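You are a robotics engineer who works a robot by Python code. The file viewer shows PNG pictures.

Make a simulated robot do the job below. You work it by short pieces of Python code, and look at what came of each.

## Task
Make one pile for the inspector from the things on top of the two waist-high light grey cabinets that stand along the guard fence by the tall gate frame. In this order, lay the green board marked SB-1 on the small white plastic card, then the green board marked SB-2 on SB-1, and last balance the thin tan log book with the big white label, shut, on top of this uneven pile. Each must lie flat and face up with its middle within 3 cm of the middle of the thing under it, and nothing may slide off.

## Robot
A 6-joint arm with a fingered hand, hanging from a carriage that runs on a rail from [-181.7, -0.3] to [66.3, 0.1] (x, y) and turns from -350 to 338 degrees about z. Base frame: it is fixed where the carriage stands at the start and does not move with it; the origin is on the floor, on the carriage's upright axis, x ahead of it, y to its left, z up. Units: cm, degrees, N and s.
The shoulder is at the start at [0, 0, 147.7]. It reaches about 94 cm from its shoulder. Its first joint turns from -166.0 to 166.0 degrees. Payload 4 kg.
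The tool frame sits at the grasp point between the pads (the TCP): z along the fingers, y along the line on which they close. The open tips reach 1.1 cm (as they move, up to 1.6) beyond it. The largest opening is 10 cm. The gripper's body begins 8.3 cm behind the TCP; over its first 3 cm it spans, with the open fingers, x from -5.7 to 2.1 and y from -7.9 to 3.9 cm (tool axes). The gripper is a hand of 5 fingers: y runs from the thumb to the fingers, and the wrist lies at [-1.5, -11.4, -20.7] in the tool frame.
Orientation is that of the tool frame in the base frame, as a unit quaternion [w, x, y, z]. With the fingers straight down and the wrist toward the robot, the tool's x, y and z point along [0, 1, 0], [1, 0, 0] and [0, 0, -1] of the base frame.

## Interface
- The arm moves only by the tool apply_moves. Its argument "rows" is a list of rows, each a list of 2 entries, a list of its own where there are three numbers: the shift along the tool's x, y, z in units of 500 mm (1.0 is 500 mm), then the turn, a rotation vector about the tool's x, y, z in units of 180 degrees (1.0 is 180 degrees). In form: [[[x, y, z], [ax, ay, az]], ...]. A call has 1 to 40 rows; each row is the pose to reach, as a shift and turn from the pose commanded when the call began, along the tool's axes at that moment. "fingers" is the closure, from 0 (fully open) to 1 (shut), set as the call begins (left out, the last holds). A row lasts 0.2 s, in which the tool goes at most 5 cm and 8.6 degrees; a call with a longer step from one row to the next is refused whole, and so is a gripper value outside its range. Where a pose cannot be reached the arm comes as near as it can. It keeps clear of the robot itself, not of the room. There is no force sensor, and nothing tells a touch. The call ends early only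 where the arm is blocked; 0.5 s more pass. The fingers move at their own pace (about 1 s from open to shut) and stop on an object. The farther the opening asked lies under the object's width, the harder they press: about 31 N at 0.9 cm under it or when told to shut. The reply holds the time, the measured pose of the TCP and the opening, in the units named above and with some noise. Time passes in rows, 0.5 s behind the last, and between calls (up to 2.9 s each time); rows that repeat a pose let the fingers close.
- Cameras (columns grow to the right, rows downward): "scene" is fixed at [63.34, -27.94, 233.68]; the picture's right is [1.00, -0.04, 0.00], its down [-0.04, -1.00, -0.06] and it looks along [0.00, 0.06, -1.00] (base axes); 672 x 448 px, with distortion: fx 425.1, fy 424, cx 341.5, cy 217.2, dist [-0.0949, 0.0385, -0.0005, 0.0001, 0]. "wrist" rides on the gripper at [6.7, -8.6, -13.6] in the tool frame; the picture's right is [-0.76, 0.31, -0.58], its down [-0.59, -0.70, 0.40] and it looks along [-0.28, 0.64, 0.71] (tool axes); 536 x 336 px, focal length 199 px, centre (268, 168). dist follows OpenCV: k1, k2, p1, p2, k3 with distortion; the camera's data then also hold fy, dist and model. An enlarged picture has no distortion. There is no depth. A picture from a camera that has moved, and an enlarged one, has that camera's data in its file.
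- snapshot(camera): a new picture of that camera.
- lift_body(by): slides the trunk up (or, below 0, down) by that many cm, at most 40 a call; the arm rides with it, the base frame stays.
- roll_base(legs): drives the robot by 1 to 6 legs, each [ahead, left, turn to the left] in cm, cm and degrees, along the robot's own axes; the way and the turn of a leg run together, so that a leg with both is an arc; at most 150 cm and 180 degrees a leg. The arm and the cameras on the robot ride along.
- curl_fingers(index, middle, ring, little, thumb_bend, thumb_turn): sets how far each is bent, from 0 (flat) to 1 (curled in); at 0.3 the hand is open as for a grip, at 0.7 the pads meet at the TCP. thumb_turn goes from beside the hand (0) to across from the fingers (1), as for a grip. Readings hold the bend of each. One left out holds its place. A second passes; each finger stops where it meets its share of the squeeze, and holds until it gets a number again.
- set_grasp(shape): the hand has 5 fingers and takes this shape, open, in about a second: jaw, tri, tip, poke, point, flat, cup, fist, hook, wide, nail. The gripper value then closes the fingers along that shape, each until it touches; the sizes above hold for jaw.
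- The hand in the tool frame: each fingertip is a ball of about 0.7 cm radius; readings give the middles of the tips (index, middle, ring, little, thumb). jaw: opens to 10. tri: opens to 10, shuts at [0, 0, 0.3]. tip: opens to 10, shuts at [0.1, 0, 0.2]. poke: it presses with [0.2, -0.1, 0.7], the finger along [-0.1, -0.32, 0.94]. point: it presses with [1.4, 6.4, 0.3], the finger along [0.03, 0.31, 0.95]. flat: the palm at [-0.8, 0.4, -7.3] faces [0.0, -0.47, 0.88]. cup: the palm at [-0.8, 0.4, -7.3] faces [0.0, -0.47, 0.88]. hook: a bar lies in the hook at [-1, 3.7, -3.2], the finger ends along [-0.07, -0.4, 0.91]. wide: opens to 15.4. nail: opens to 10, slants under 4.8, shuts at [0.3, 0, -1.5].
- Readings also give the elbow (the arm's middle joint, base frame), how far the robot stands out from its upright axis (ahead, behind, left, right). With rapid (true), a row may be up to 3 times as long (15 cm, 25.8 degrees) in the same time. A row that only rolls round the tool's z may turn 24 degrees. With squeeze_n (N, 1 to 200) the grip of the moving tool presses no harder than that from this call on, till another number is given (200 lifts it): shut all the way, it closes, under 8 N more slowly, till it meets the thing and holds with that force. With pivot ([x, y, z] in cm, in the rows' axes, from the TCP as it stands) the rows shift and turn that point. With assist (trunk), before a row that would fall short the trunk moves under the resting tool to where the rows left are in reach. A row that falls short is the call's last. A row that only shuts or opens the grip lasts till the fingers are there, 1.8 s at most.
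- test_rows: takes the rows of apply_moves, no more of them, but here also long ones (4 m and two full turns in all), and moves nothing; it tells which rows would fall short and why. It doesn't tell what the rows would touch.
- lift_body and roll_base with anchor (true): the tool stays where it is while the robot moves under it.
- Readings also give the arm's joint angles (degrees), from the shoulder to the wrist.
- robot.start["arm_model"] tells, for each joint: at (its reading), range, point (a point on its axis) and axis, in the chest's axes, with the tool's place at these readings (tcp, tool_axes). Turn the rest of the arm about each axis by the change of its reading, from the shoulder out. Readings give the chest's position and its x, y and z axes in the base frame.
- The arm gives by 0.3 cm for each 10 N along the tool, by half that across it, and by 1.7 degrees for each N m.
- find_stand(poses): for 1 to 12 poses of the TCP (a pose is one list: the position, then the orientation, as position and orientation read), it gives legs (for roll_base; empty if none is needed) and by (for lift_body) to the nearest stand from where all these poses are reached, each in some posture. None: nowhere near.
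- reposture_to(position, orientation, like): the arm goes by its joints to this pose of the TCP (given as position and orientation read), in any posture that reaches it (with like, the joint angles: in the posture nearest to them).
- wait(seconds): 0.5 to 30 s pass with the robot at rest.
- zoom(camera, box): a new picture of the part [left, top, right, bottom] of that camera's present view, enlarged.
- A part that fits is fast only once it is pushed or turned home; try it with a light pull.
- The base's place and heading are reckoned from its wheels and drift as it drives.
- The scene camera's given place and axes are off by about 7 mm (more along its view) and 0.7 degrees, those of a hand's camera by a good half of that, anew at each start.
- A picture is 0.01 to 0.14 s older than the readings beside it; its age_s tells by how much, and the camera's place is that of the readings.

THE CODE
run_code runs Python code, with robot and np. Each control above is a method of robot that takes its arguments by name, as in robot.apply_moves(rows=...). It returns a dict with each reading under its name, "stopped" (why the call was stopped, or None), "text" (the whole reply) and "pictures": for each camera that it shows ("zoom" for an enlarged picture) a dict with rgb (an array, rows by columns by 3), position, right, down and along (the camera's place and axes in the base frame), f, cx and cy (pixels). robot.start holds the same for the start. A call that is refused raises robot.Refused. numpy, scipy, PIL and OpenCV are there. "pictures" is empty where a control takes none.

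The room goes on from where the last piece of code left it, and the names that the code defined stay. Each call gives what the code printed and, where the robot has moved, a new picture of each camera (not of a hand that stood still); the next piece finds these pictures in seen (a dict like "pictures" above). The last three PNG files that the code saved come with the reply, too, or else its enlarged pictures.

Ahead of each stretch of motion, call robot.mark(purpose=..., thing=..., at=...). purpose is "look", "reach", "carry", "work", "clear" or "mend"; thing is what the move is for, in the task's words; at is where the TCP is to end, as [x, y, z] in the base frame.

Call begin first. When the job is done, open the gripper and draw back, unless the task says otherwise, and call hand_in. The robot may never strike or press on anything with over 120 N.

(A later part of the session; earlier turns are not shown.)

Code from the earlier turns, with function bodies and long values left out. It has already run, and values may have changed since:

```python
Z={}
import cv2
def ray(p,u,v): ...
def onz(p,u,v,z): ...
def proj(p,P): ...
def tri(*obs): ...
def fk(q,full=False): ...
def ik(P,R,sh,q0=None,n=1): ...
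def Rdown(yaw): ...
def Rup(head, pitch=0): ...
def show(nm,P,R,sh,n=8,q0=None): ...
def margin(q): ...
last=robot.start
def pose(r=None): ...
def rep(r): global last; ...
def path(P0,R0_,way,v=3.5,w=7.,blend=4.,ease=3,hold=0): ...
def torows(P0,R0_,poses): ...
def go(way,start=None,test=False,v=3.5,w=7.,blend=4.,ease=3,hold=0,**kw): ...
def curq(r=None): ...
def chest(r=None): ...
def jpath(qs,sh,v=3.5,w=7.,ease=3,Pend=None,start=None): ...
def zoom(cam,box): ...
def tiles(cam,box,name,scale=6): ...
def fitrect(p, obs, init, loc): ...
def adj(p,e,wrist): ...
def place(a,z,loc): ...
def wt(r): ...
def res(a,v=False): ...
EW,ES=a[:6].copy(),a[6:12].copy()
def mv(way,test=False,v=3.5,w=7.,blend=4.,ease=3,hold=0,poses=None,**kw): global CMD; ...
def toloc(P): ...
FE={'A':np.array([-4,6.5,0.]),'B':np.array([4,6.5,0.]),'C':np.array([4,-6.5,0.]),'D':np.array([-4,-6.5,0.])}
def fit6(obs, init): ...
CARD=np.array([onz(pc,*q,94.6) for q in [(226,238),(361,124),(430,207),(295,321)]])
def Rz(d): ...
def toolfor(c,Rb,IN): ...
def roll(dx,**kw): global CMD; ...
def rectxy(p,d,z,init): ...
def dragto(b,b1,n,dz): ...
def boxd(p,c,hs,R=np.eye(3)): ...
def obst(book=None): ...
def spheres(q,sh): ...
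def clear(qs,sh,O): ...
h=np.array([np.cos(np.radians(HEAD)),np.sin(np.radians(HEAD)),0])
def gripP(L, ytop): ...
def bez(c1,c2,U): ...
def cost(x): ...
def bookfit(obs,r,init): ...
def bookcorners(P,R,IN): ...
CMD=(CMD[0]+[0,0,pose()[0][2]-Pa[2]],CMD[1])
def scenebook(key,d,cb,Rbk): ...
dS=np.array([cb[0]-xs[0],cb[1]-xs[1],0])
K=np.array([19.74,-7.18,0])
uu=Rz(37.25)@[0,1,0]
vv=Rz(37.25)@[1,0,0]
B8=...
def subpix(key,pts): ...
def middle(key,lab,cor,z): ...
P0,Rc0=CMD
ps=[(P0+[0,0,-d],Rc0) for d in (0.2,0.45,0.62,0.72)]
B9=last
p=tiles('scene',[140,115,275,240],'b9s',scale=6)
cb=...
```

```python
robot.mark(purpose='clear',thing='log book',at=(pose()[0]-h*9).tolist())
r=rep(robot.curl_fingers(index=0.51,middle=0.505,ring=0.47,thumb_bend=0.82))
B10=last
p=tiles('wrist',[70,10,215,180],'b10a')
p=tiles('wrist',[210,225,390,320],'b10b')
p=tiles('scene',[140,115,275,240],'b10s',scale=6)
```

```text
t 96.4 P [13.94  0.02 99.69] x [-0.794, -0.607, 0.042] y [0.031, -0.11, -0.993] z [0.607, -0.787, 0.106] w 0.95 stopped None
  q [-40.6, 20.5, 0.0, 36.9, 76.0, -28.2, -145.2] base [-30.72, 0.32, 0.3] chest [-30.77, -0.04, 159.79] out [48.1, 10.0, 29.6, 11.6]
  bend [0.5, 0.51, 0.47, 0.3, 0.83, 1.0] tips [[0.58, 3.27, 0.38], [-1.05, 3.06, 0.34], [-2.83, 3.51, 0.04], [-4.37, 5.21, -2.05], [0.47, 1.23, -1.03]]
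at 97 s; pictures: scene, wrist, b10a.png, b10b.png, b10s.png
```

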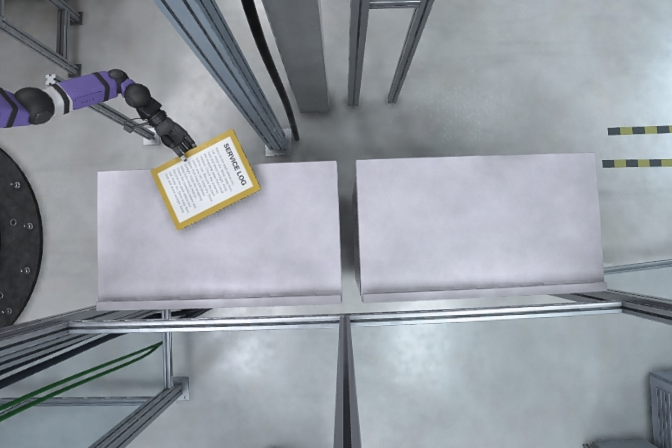

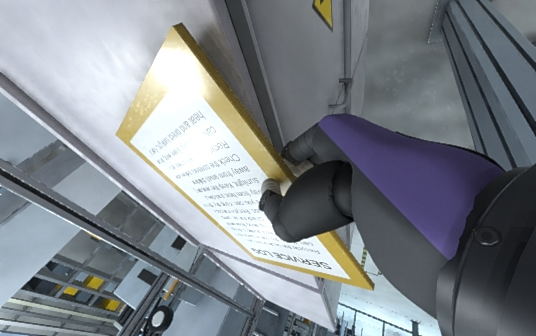

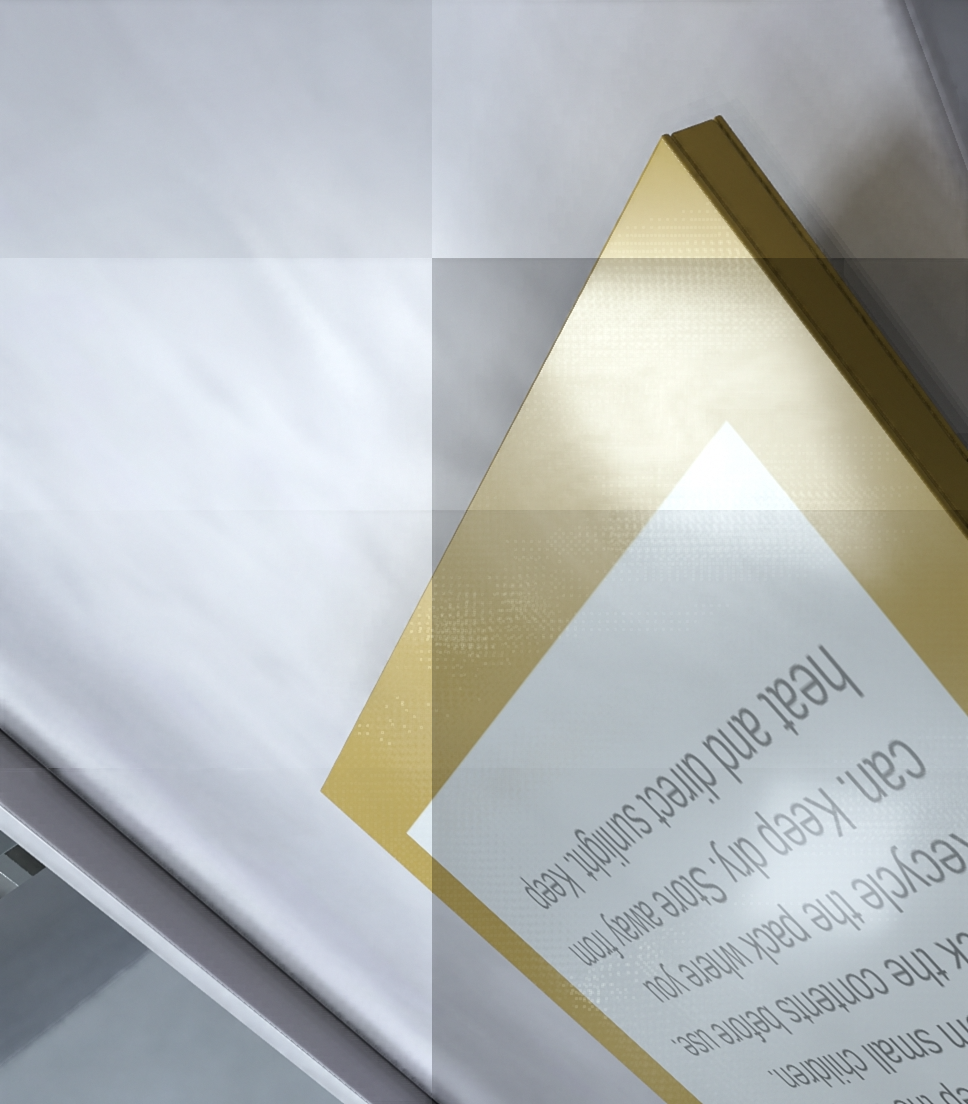

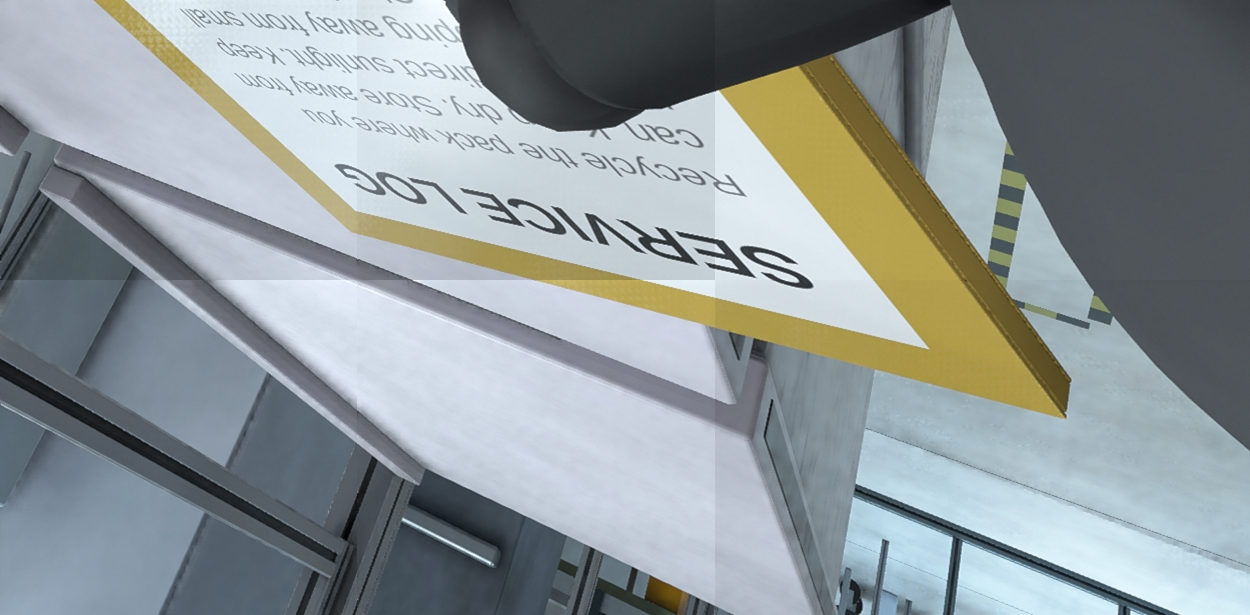

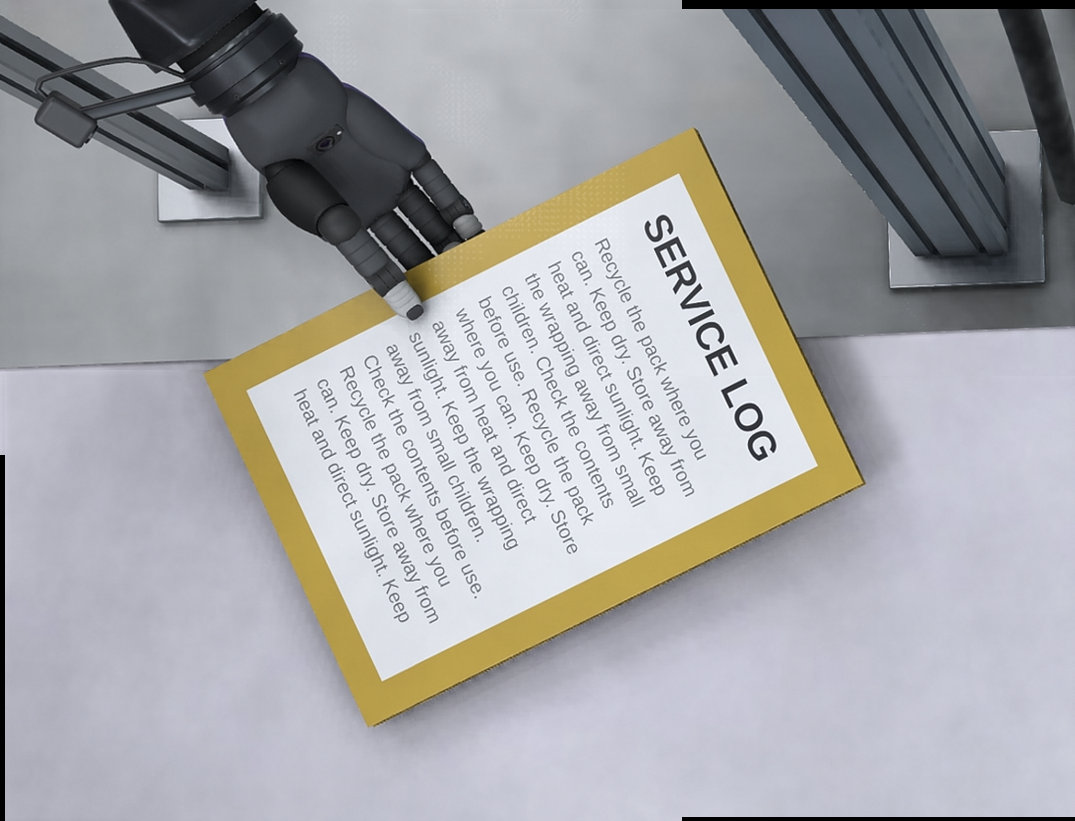

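```python
cb,Rbk,IN10=bookfit([('b10a',dict(bA=(664,134),bD=(320,790),lA=(727,420),lD=(406,833))),('b10b',dict(bB=(1066,418),bC=(352,232),lC=(358,212),lB=(929,349)))],B10,[20,-7,98,0,0,.4])
print('lean across %.1f along %.1f'%(np.degrees(Rbk[:,2]@vv),np.degrees(Rbk[:,2]@uu)))
xs=scenebook('b10s',dict(bA=(204,375),bB=(694,127),bC=(863,482),bD=(371,726),lA=(247,390),lB=(679,174),lC=(817,465),lD=(382,680)),cb,Rbk)
d=np.array([xs[0],xs[1],0])-K;print('across %.2f along %.2f'%(d@vv,d@uu))
```

```text
mid [19.59 -6.88 97.83] euler [ 0.95 -3.84 23.62] res [ 0.  -0.7  0.1  0.8 -0.1  0.9  0.9 -0.2  1.3 -0.3  0.2  0.4 -2.8 -1.3 -0.3  0.2]
corner z [96.97 99.05 98.69 96.6 ]
in tool [-0.38  2.79  8.67] droop 6.1 roll 6.4
tips in book [[-3.02, 7.69, -1.25], [-1.44, 8.14, -1.23], [0.17, 8.79, -1.9], [-3.09, 9.34, 0.61]]
lean across -3.9 along -0.0
scene [19.44 -6.96  0.27] [-3.7 -1.7 -0.2 -2.5  2.3 -0.4 -3.6  2.2 -2.4  1.1  3.1 -2.4  4.4  1.  -0.   2.5]
across -0.11 along 0.36
at 97 s; pictures: none, as the robot has not moved
```

```python
r=rep(robot.curl_fingers(middle=0.48,ring=0.45))
B11=last
p=tiles('wrist',[70,10,215,180],'b11a')
p=tiles('wrist',[210,225,390,320],'b11b')
p=tiles('scene',[140,115,275,240],'b11s',scale=6)
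```

```text
t 97.5 P [13.89 -0.02 99.52] x [-0.795, -0.606, 0.04] y [0.032, -0.107, -0.994] z [0.606, -0.788, 0.104] w 0.82 stopped None
  q [-40.7, 20.6, 0.0, 36.8, 76.0, -28.2, -145.1] base [-30.72, 0.32, 0.3] chest [-30.77, -0.04, 159.79] out [48.2, 10.0, 29.6, 11.6]
  bend [0.49, 0.48, 0.45, 0.3, 0.85, 1.0] tips [[0.71, 3.29, 0.37], [-1.15, 3.45, 0.38], [-2.82, 3.97, -0.02], [-4.37, 5.21, -2.05], [0.42, 1.29, -0.63]]
at 98 s; pictures: scene, wrist, b11a.png, b11b.png, b11s.png
```

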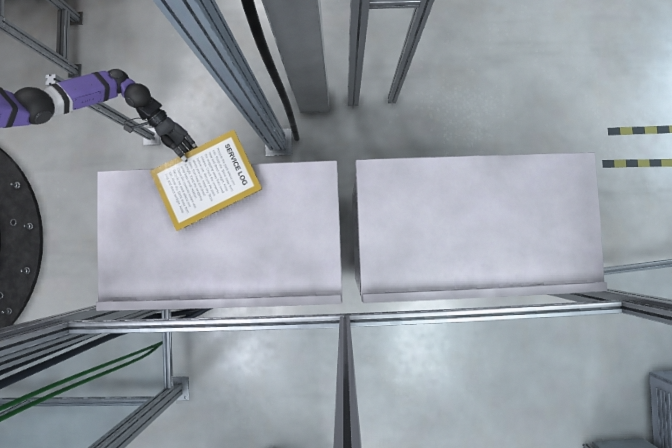

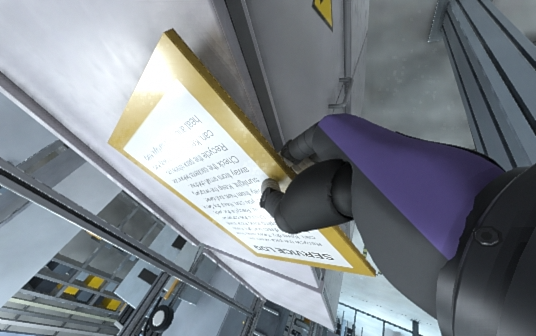

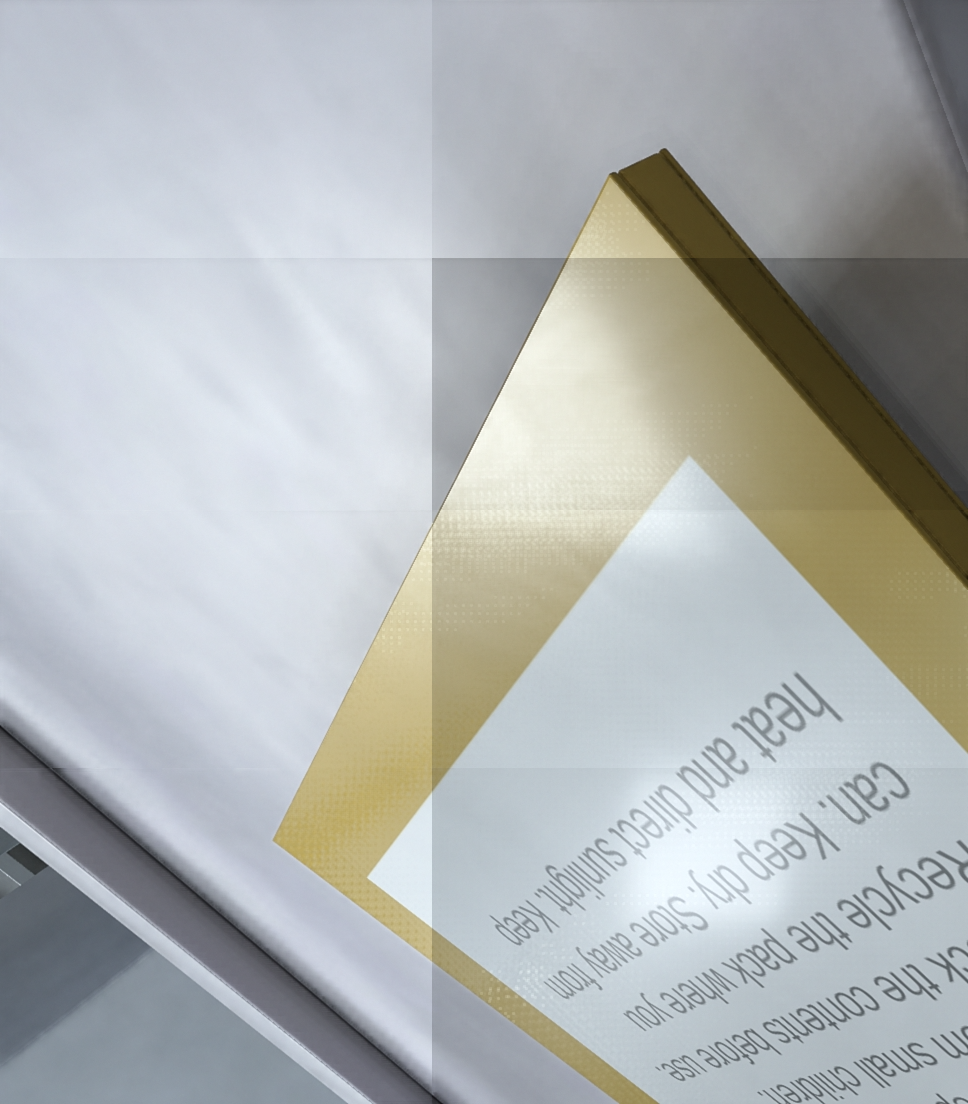

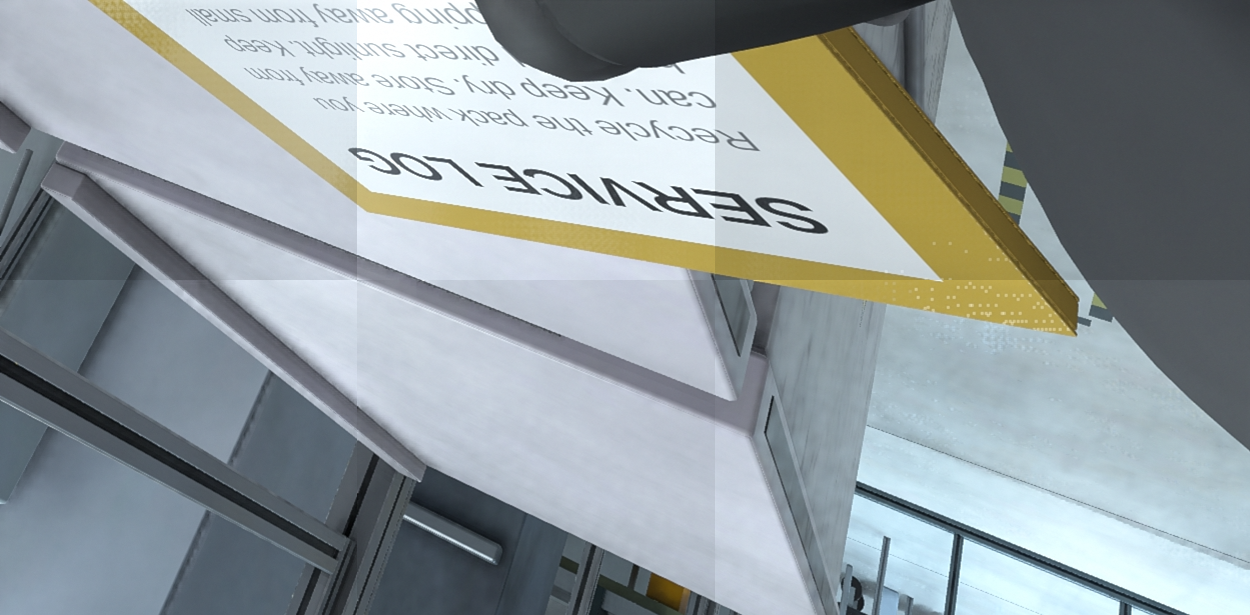

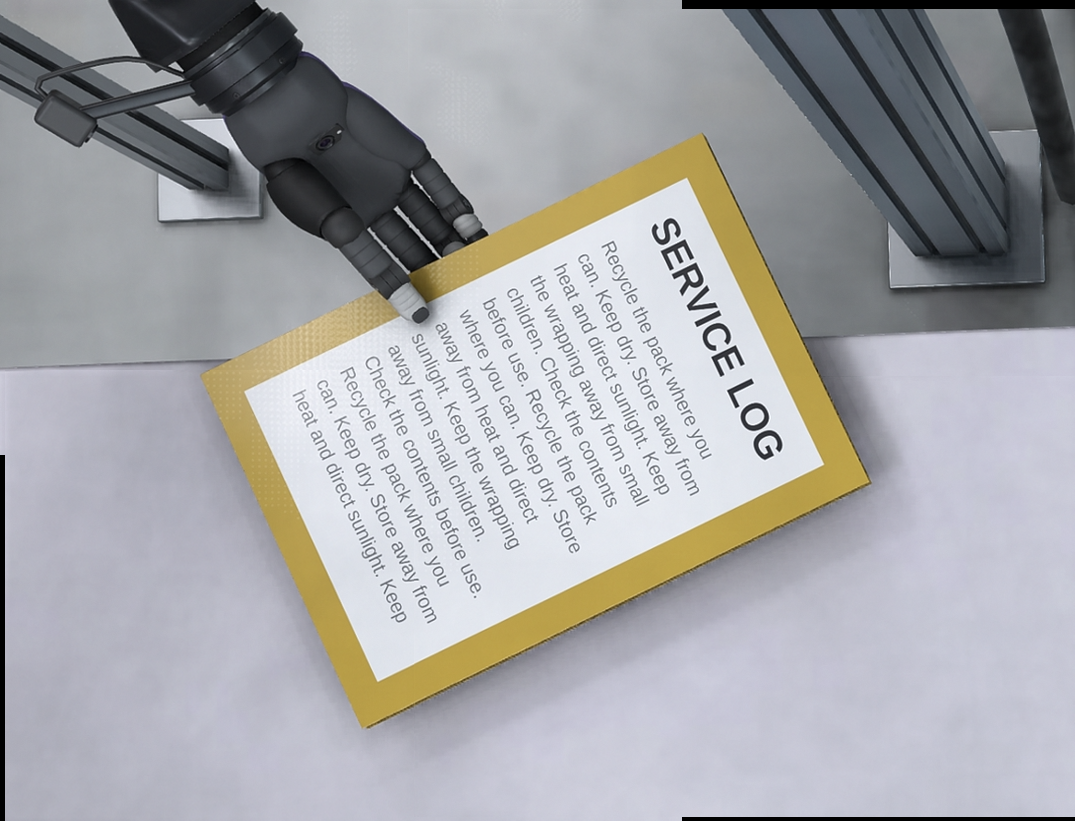

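```python
cb,Rbk,IN11=bookfit([('b11a',dict(bA=(611,173),bD=(273,841),lA=(689,456),lD=(367,878))),('b11b',dict(bB=(1076,335),bC=(365,210),lC=(370,191),lB=(942,280)))],B11,[20,-7,98,0,0,.4])
la,ll=np.degrees(Rbk[:,2]@vv),np.degrees(Rbk[:,2]@uu);print('lean across %.1f along %.1f'%(la,ll))
m=middle('b11s',[(245,391),(688,178),(824,465),(377,681)],[(201,376),(703,132),(870,482),(365,728)],cb[2])
if abs(la)<1.5 and abs((m-K)@vv)<.3:
    r=rep(robot.curl_fingers(index=0.42,middle=0.42,ring=0.41,thumb_bend=0.72))
    B12=last
    p=tiles('wrist',[70,10,215,180],'b12a')
    p=tiles('wrist',[210,225,390,320],'b12b')
    p=tiles('scene',[140,115,275,240],'b12s',scale=6)
```

```text
mid [19.84 -7.02 97.8 ] euler [-1.1   0.08 24.  ] res [ 0.2  0.2 -0.9 -0.9 -0.1  0.2  0.  -0.6  0.2 -0.8  2.7  1.6 -0.1 -0.3 -1.2  0.6]
corner z [97.61 97.56 97.99 98.03]
in tool [-0.56  2.65  8.94] droop 4.9 roll 2.0
tips in book [[-3.24, 7.95, -1.33], [-1.43, 8.36, -1.55], [0.1, 9.08, -2.16], [-3.16, 9.17, 0.56]]
lean across 0.3 along 1.1
mid [19.58 -6.99 97.8 ] across -0.01 along 0.24 sides [27.3, 17.96, 27.39, 17.95]
mid [19.7  -7.04 97.8 ] across 0.05 along 0.14 sides [31.0, 21.9, 30.95, 21.81]
t 98.8 P [13.96  0.06 99.47] x [-0.797, -0.603, 0.041] y [0.028, -0.104, -0.994] z [0.604, -0.791, 0.099] w 3.16 stopped None
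  q [-40.6, 20.5, 0.0, 37.1, 75.7, -28.5, -145.3] base [-30.72, 0.32, 0.3] chest [-30.77, -0.04, 159.79] out [48.2, 10.0, 29.5, 11.6]
  bend [0.42, 0.42, 0.41, 0.3, 0.46, 1.0] tips [[0.67, 4.23, 0.35], [-1.11, 4.17, 0.42], [-2.84, 4.33, 0.0], [-4.37, 5.21, -2.05], [0.06, -0.4, 0.07]]
at 99 s; pictures: scene, wrist, b12a.png, b12b.png, b12s.png
```

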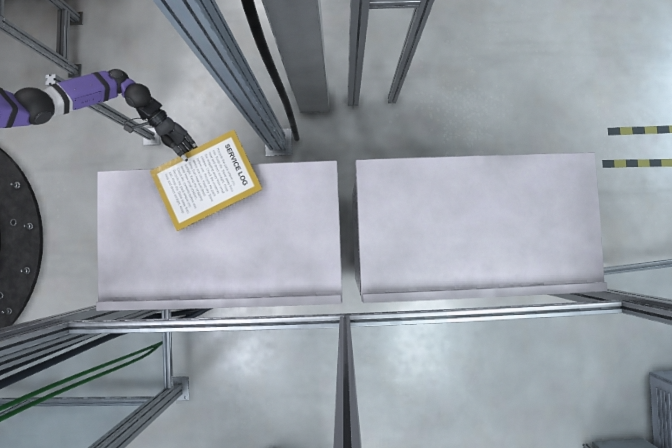

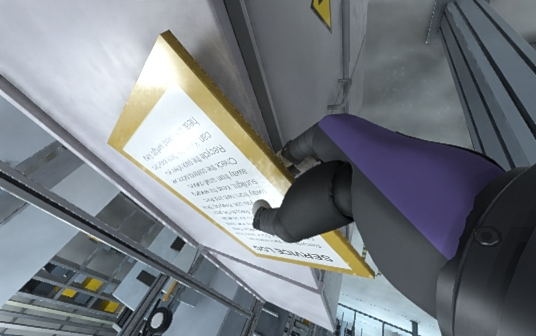

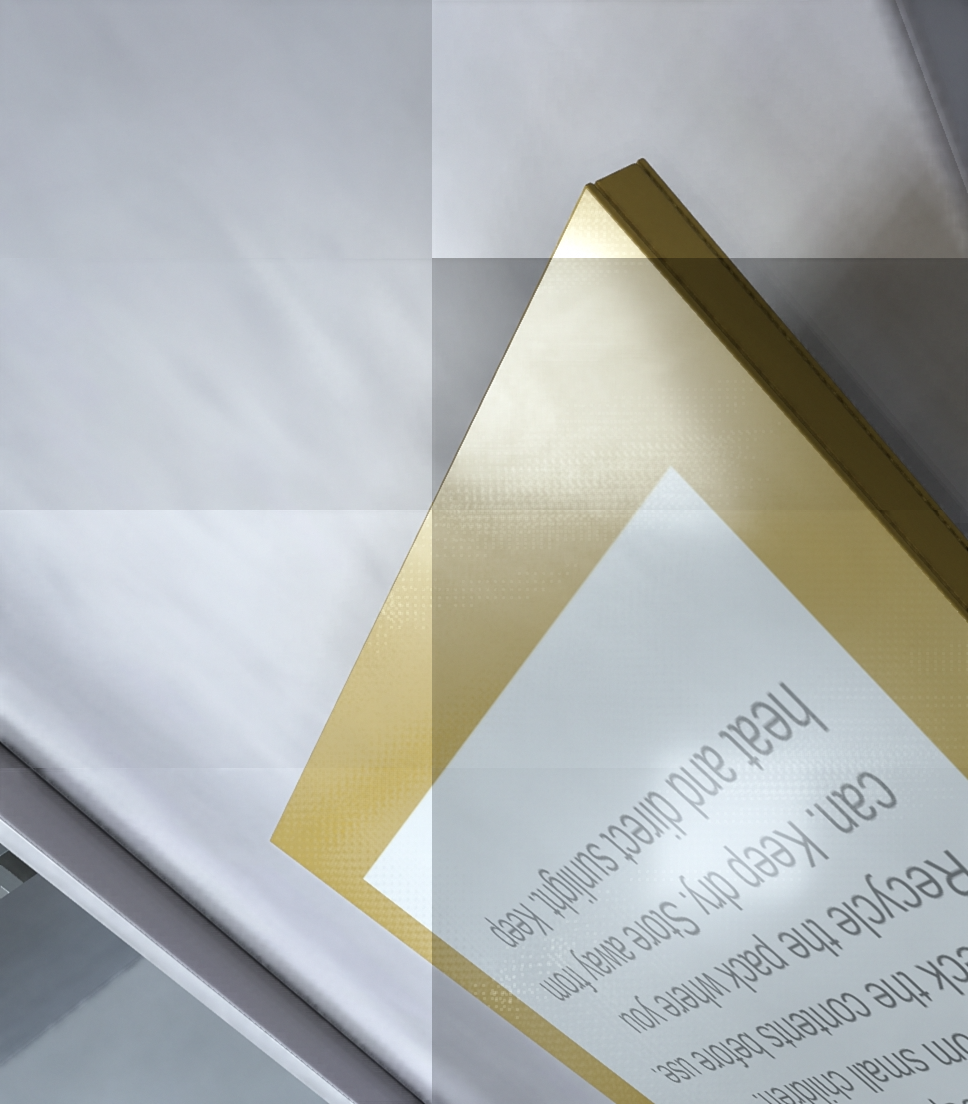

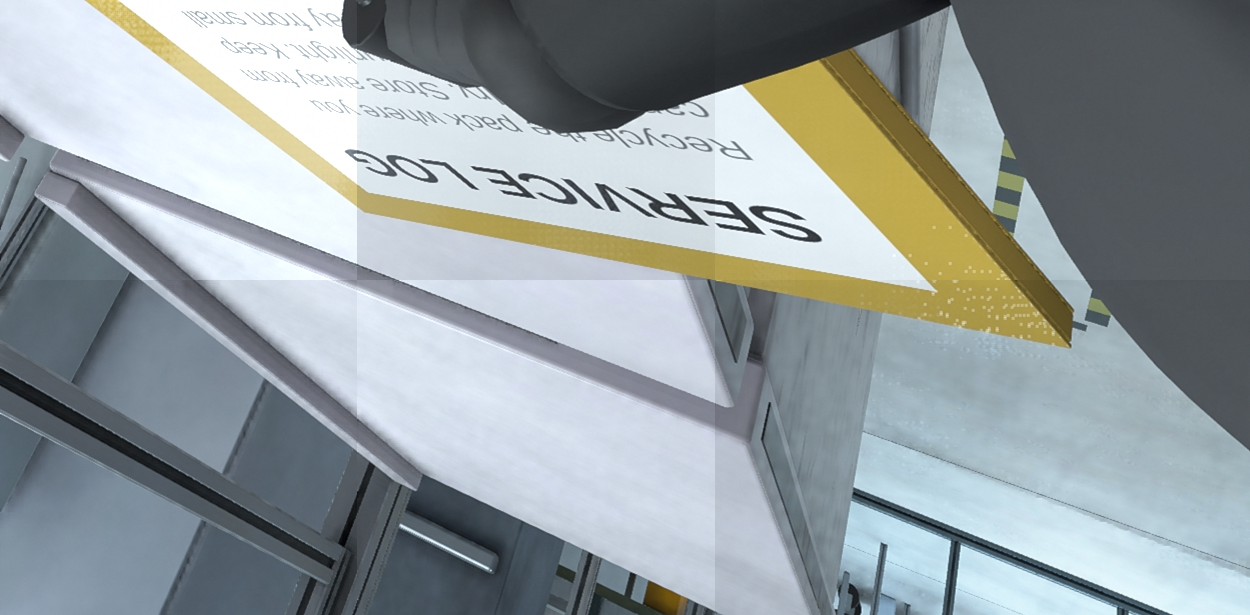

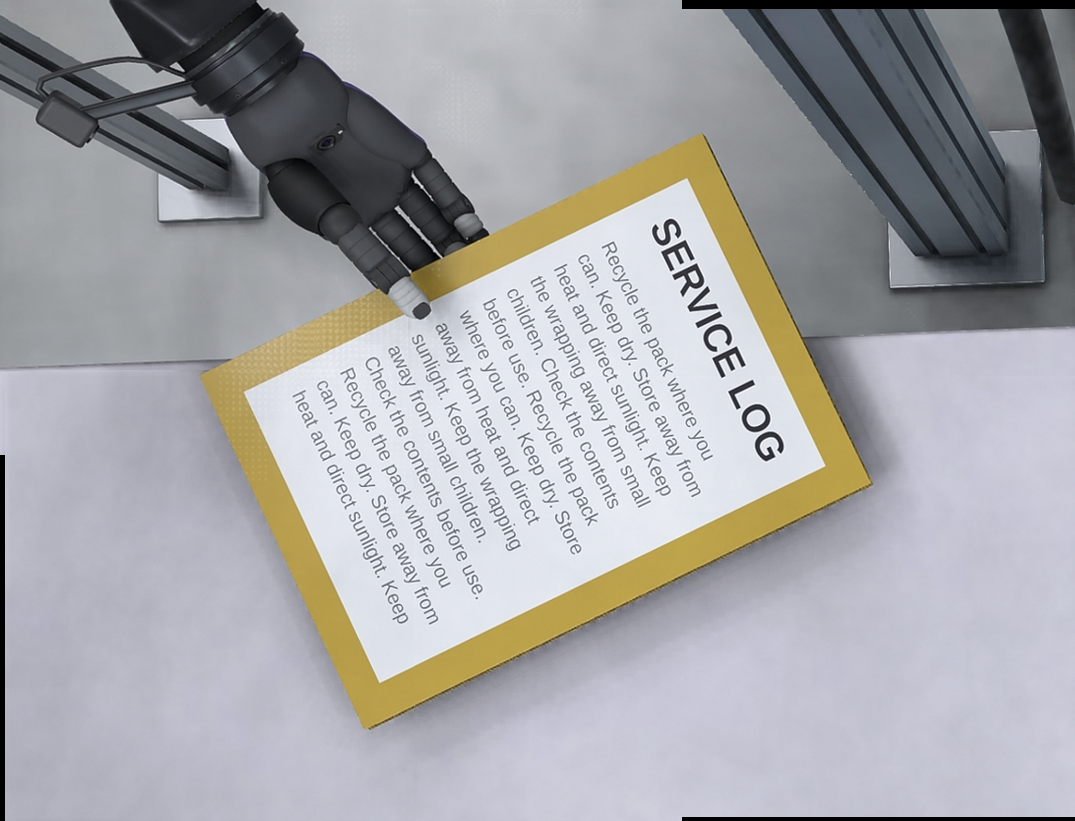

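```python
cb,Rbk,IN12=bookfit([('b12a',dict(bA=(588,184),bD=(270,841),lA=(670,466),lD=(363,878))),('b12b',dict(bB=(1070,347),bC=(361,211),lC=(366,193),lB=(936,291)))],B12,[20,-7,98,0,0,.4])
print('lean across %.1f along %.1f'%(np.degrees(Rbk[:,2]@vv),np.degrees(Rbk[:,2]@uu)))
P0,Rc0=CMD
P1_=P0-h*6.0+[0,0,-.1];R1_=Rz(2)@Rc0
P2_=P0-h*13+[0,0,1.0];R2_=Rup(-42,2)
ps1=path(P0,Rc0,[(P1_,R1_)],v=1.6,ease=2);ps2=path(P1_,R1_,[(P2_,R2_)],v=2.2,w=5,ease=2)
qs=[];q=curq();sh=chest()
for p_,r_ in ps1+ps2:
    e,q=ik(p_,r_,sh,q0=q)[0];qs.append(q);print(p_,'%.2f'%e,q.round(0))
print(clear(qs,sh,obst()))
t=robot.test_rows(rows=torows(*CMD,ps1+ps2))['text'];print(t)
```

```text
mid [19.91 -7.07 97.84] euler [-0.28  0.08 23.99] res [-0.3 -0.2 -0.9 -0.7  0.8  0.2  0.   0.2 -0.2 -0.2  3.3  1.6  0.1 -0.8 -1.8  0.4]
corner z [97.81 97.76 97.87 97.92]
in tool [-0.51  2.53  9.07] droop 5.5 roll 2.2
tips in book [[-3.18, 8.0, -2.48], [-1.43, 8.34, -2.48], [0.16, 9.13, -2.75], [-2.58, 8.88, 2.08]]
lean across 0.1 along 0.3
[13.63  0.58 99.53] 0.00 [ -42.   21.   36.   76.  -29. -145.]
[12.93  1.5  99.51] 0.00 [ -44.   21.   36.   78.  -29. -144.]
[12.11  2.59 99.49] 0.00 [ -46.   20.   36.   79.  -30. -144.]
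[11.29  3.68 99.47] 0.00 [ -48.   20.   36.   80.  -31. -143.]
[10.59  4.61 99.45] 0.00 [ -50.   21.   35.   81.  -32. -143.]
[10.31  4.99 99.44] 0.00 [ -51.   21.   35.   81.  -32. -142.]
[ 9.87  5.56 99.55] 0.00 [ -52.   19.   39.   82.  -33. -145.]
[ 8.82  6.96 99.83] 0.09 [ -54.   16.   47.   84.  -36. -149.]
[  7.58   8.6  100.15] 0.82 [ -57.   13.   53.   84.  -38. -151.]
[  6.53  10.   100.43] 1.33 [ -59.   11.   58.   84.  -39. -153.]
[  6.09  10.58 100.54] 1.51 [ -60.   10.   60.   84.  -40. -153.]
{'cab2': (52.4, 0, 2), 'cab1': (1.6, 0, 0), 'postA': (17.2, 0, 11), 'cable': (28.7, 0, 8), 'grey': (43.1, 0, 14), 'frame': (67.5, 0, 8), 'short': (28.7, 10, 15), 'fence': (49.8, 0, 0)}
would fall short: row 9, 10, 11 (row 9: joint 4 at its end (1 is at the shoulder); short by 2.2 cm and 3.0 degrees; no clear posture reaches the last pose from here; it does with the tool turned by [-10.0, -11.0, 0.0] degrees about the base axes; with assist the robot looks for a place from which the rows are in reach)
fingertips at the last pose, as now bent (base frame): [[5.9, 9.9, 96.4], [7.1, 11.1, 96.4], [7.9, 12.7, 96.3], [7.4, 15.3, 95.4], [6.2, 10.3, 101.0]]
at 99 s; pictures: scene, wrist
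```

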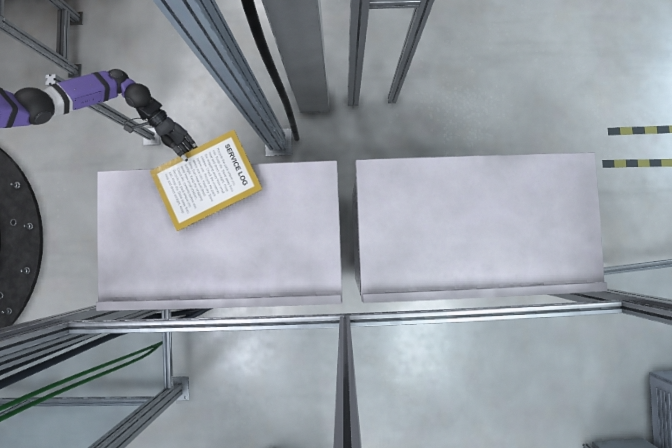

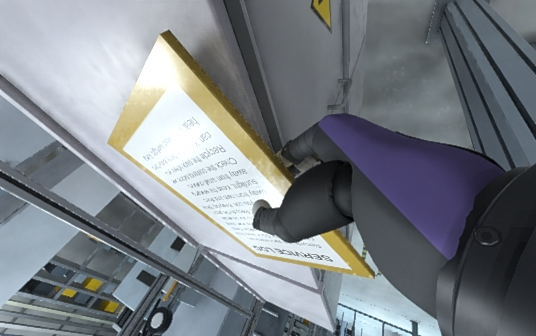

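```python
P2_=P0+np.array([-6.0,12.0,-2.8]);R2_=Rup(-38,3)
ps2=path(P1_,R1_,[(P2_,R2_)],v=2.2,w=5,ease=2)
qs=[];q=curq()
for p_,r_ in ps1+ps2:
    e,q=ik(p_,r_,sh,q0=q)[0];qs.append(q)
print(np.array(qs).round(0)[5:],clear(qs,sh,obst()))
t=robot.test_rows(rows=torows(*CMD,ps1+ps2))['text'];print(t)
if t.startswith('every'):
    robot.mark(purpose='clear',thing='log book',at=P2_.tolist())
    r=mv(None,poses=ps1)
    if r['stopped'] is None: r=mv(None,poses=ps2,fingers=0.0)
    F1=last
    p=tiles('scene',[140,115,275,240],'f1s',scale=6)
    p=tiles('wrist',[100,110,320,290],'f1w',scale=5)
```

```text
[[ -51.   21.   35.   81.  -32. -142.]
 [ -52.   20.   37.   81.  -33. -143.]
 [ -53.   18.   41.   80.  -34. -144.]
 [ -56.   16.   45.   79.  -36. -146.]
 [ -58.   14.   48.   78.  -37. -146.]
 [ -59.   13.   50.   77.  -38. -146.]
 [ -60.   13.   51.   76.  -39. -146.]] {'cab2': (52.4, 0, 2), 'cab1': (1.6, 0, 0), 'postA': (16.9, 10, 3), 'cable': (28.7, 0, 8), 'grey': (42.7, 11, 3), 'frame': (67.5, 0, 8), 'short': (27.6, 11, 15), 'fence': (49.8, 0, 0)}
every row is in reach
fingertips at the last pose, as now bent (base frame): [[7.7, 11.5, 92.6], [8.8, 12.9, 92.6], [9.5, 14.5, 92.5], [8.8, 17.0, 91.6], [8.0, 11.9, 97.2]]
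t 100.4 P [10.43  4.83 99.35] x [-0.776, -0.629, 0.039] y [0.031, -0.101, -0.994] z [0.629, -0.771, 0.098] w 3.16 stopped None
  q [-50.2, 20.4, 0.0, 36.0, 81.2, -32.6, -142.8] base [-30.72, 0.32, 0.3] chest [-30.77, -0.04, 159.79] out [44.5, 10.0, 33.5, 11.6]
  bend [0.42, 0.42, 0.41, 0.3, 0.48, 1.0] tips [[0.67, 4.23, 0.35], [-1.11, 4.17, 0.42], [-2.84, 4.33, 0.0], [-4.37, 5.21, -2.05], [0.06, -0.4, 0.07]]
  rows 6 off [ 0.12 -0.16 -0.09] rot off [ 0.34  0.13 -0.11]
t 102.0 P [ 7.8  12.15 96.83] x [-0.615, -0.788, -0.006] y [-0.041, 0.04, -0.998] z [0.787, -0.614, -0.057] w 9.93 stopped None
  q [-59.4, 12.3, 0.0, 52.4, 76.1, -38.8, -146.6] base [-30.72, 0.32, 0.3] chest [-30.77, -0.04, 159.79] out [40.5, 9.7, 34.0, 11.6]
  bend [0.3, 0.3, 0.93, 0.95, 0.28, 0.98] tips [[0.96, 5.67, 0.07], [-0.93, 5.68, 0.43], [-2.35, -1.61, -4.13], [-3.3, -1.63, -4.84], [0.01, -5.78, 0.36]]
  rows 6 off [-0.12 -0.04  0.09] rot off [0.42 0.01 0.03]
at 102 s; pictures: scene, wrist, f1s.png, f1w.png
```

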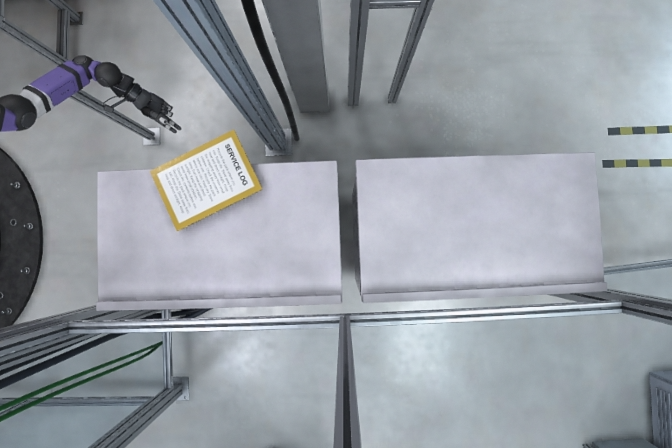

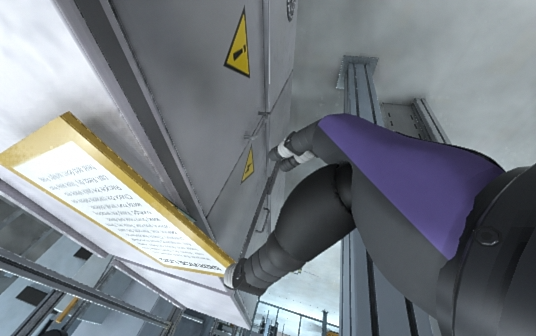

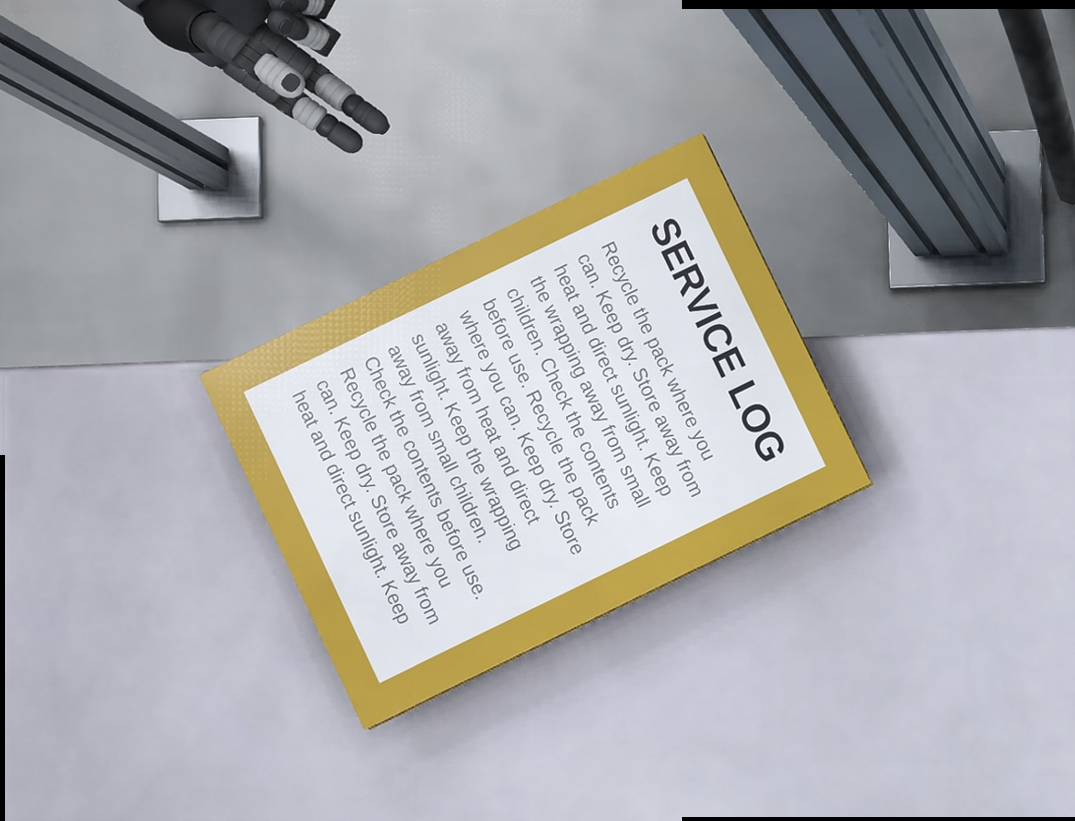

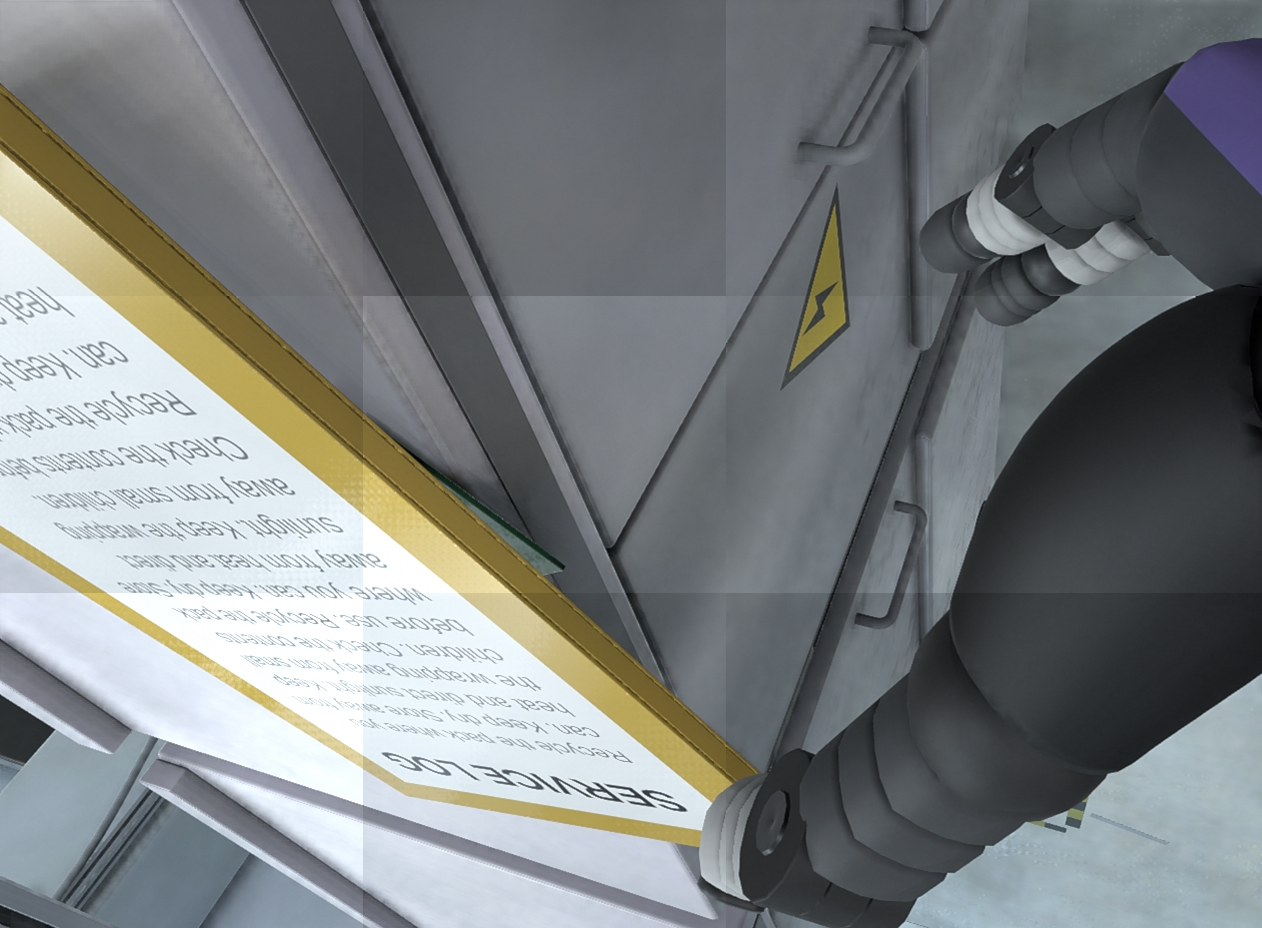

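```python
robot.wait(seconds=5)
p=tiles('scene',[140,115,275,240],'f2s',scale=6)
lab=[(244,392),(687,178),(825,466),(379,683)]
for k in ('b12s','f1s','f2s'): print(k,subpix(k,lab).round(1).ravel())
m=middle('f2s',lab,[(201,375),(703,133),(871,483),(367,729)],97.7)
c1=np.array([19.93,-6.85]);c2=np.array([19.92,-7.02]);cc=CARD.mean(0)[:2]
print('SB-1 to card %.2f, SB-2 to SB-1 %.2f, book to SB-2 %.2f'%(np.linalg.norm(c1-cc),np.linalg.norm(c2-c1),np.linalg.norm(m[:2]-c2)))
pw=adj(Z['f1w'],EW,1);print('visible board corner',onz(pw,563,571,94.75),'SB-1 corner as laid',place([19.93,-6.85,37.3],94.75,[FE['B']])+dS)
```

```text
b12s [243.1 391.6 686.6 177.5 825.3 465.5 379.1 682.6]
f1s [243.2 391.6 686.6 177.5 825.2 465.5 379.1 682.6]
f2s [243.2 391.6 686.5 177.5 825.2 465.5 379.1 682.6]
mid [19.6  -7.03 97.7 ] across -0.02 along 0.21 sides [27.34, 18.05, 27.37, 18.06]
mid [19.71 -7.05 97.7 ] across 0.05 along 0.12 sides [30.97, 21.94, 30.92, 21.97]
SB-1 to card 0.86, SB-2 to SB-1 0.17, book to SB-2 0.27
visible board corner [19.66  0.65 94.75] SB-1 corner as laid [[19.45  0.73 94.75]]
at 107 s; pictures: scene, wrist, f2s.png
```

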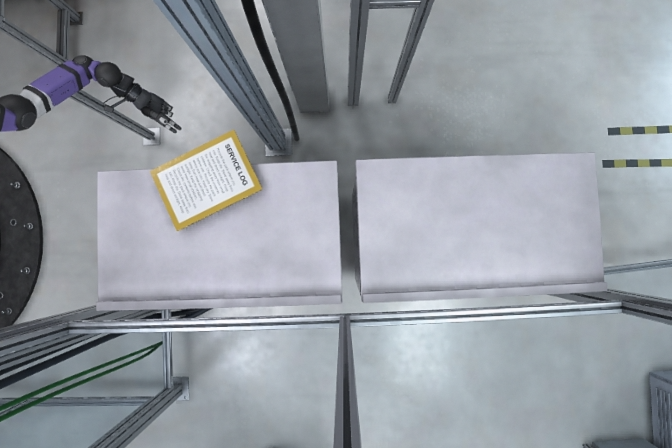

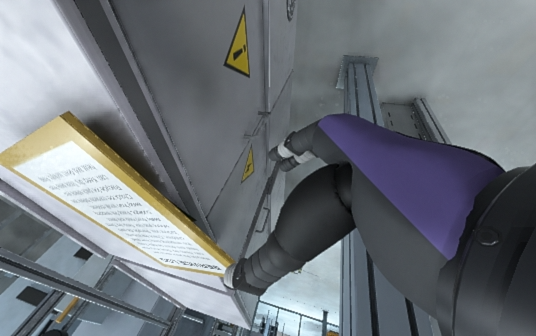

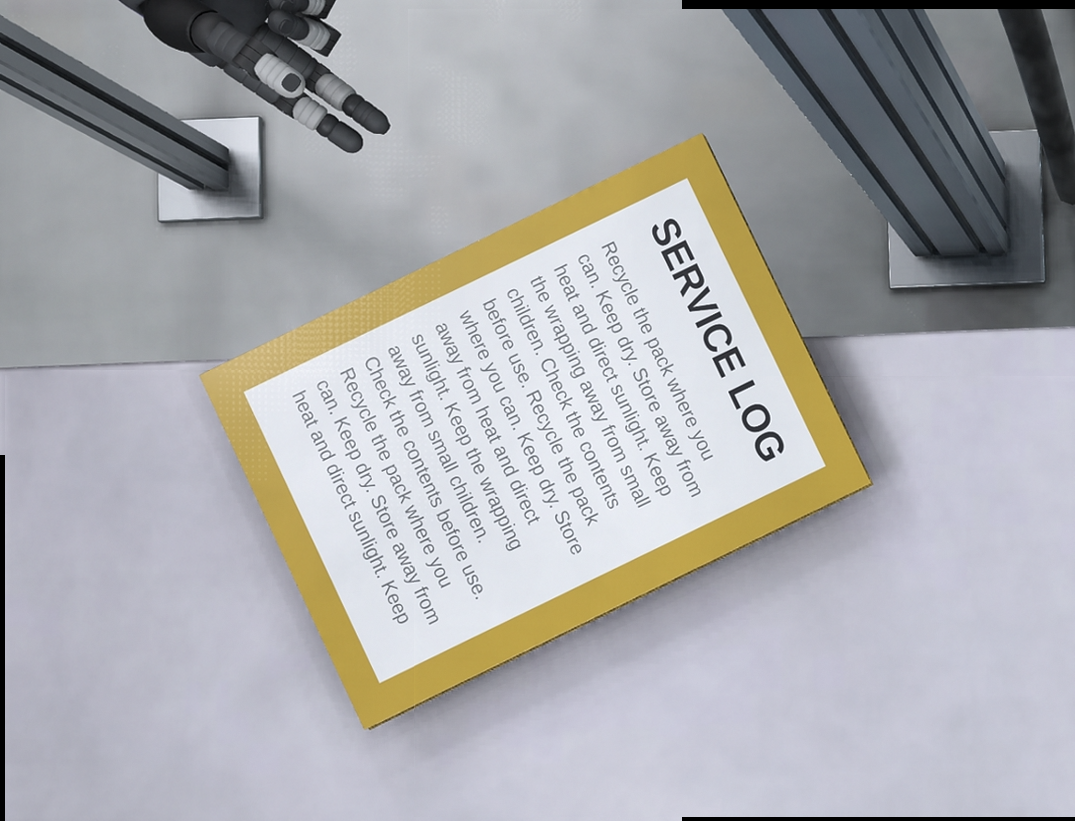

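Request:
hand_in()

```text
Handed in.
```

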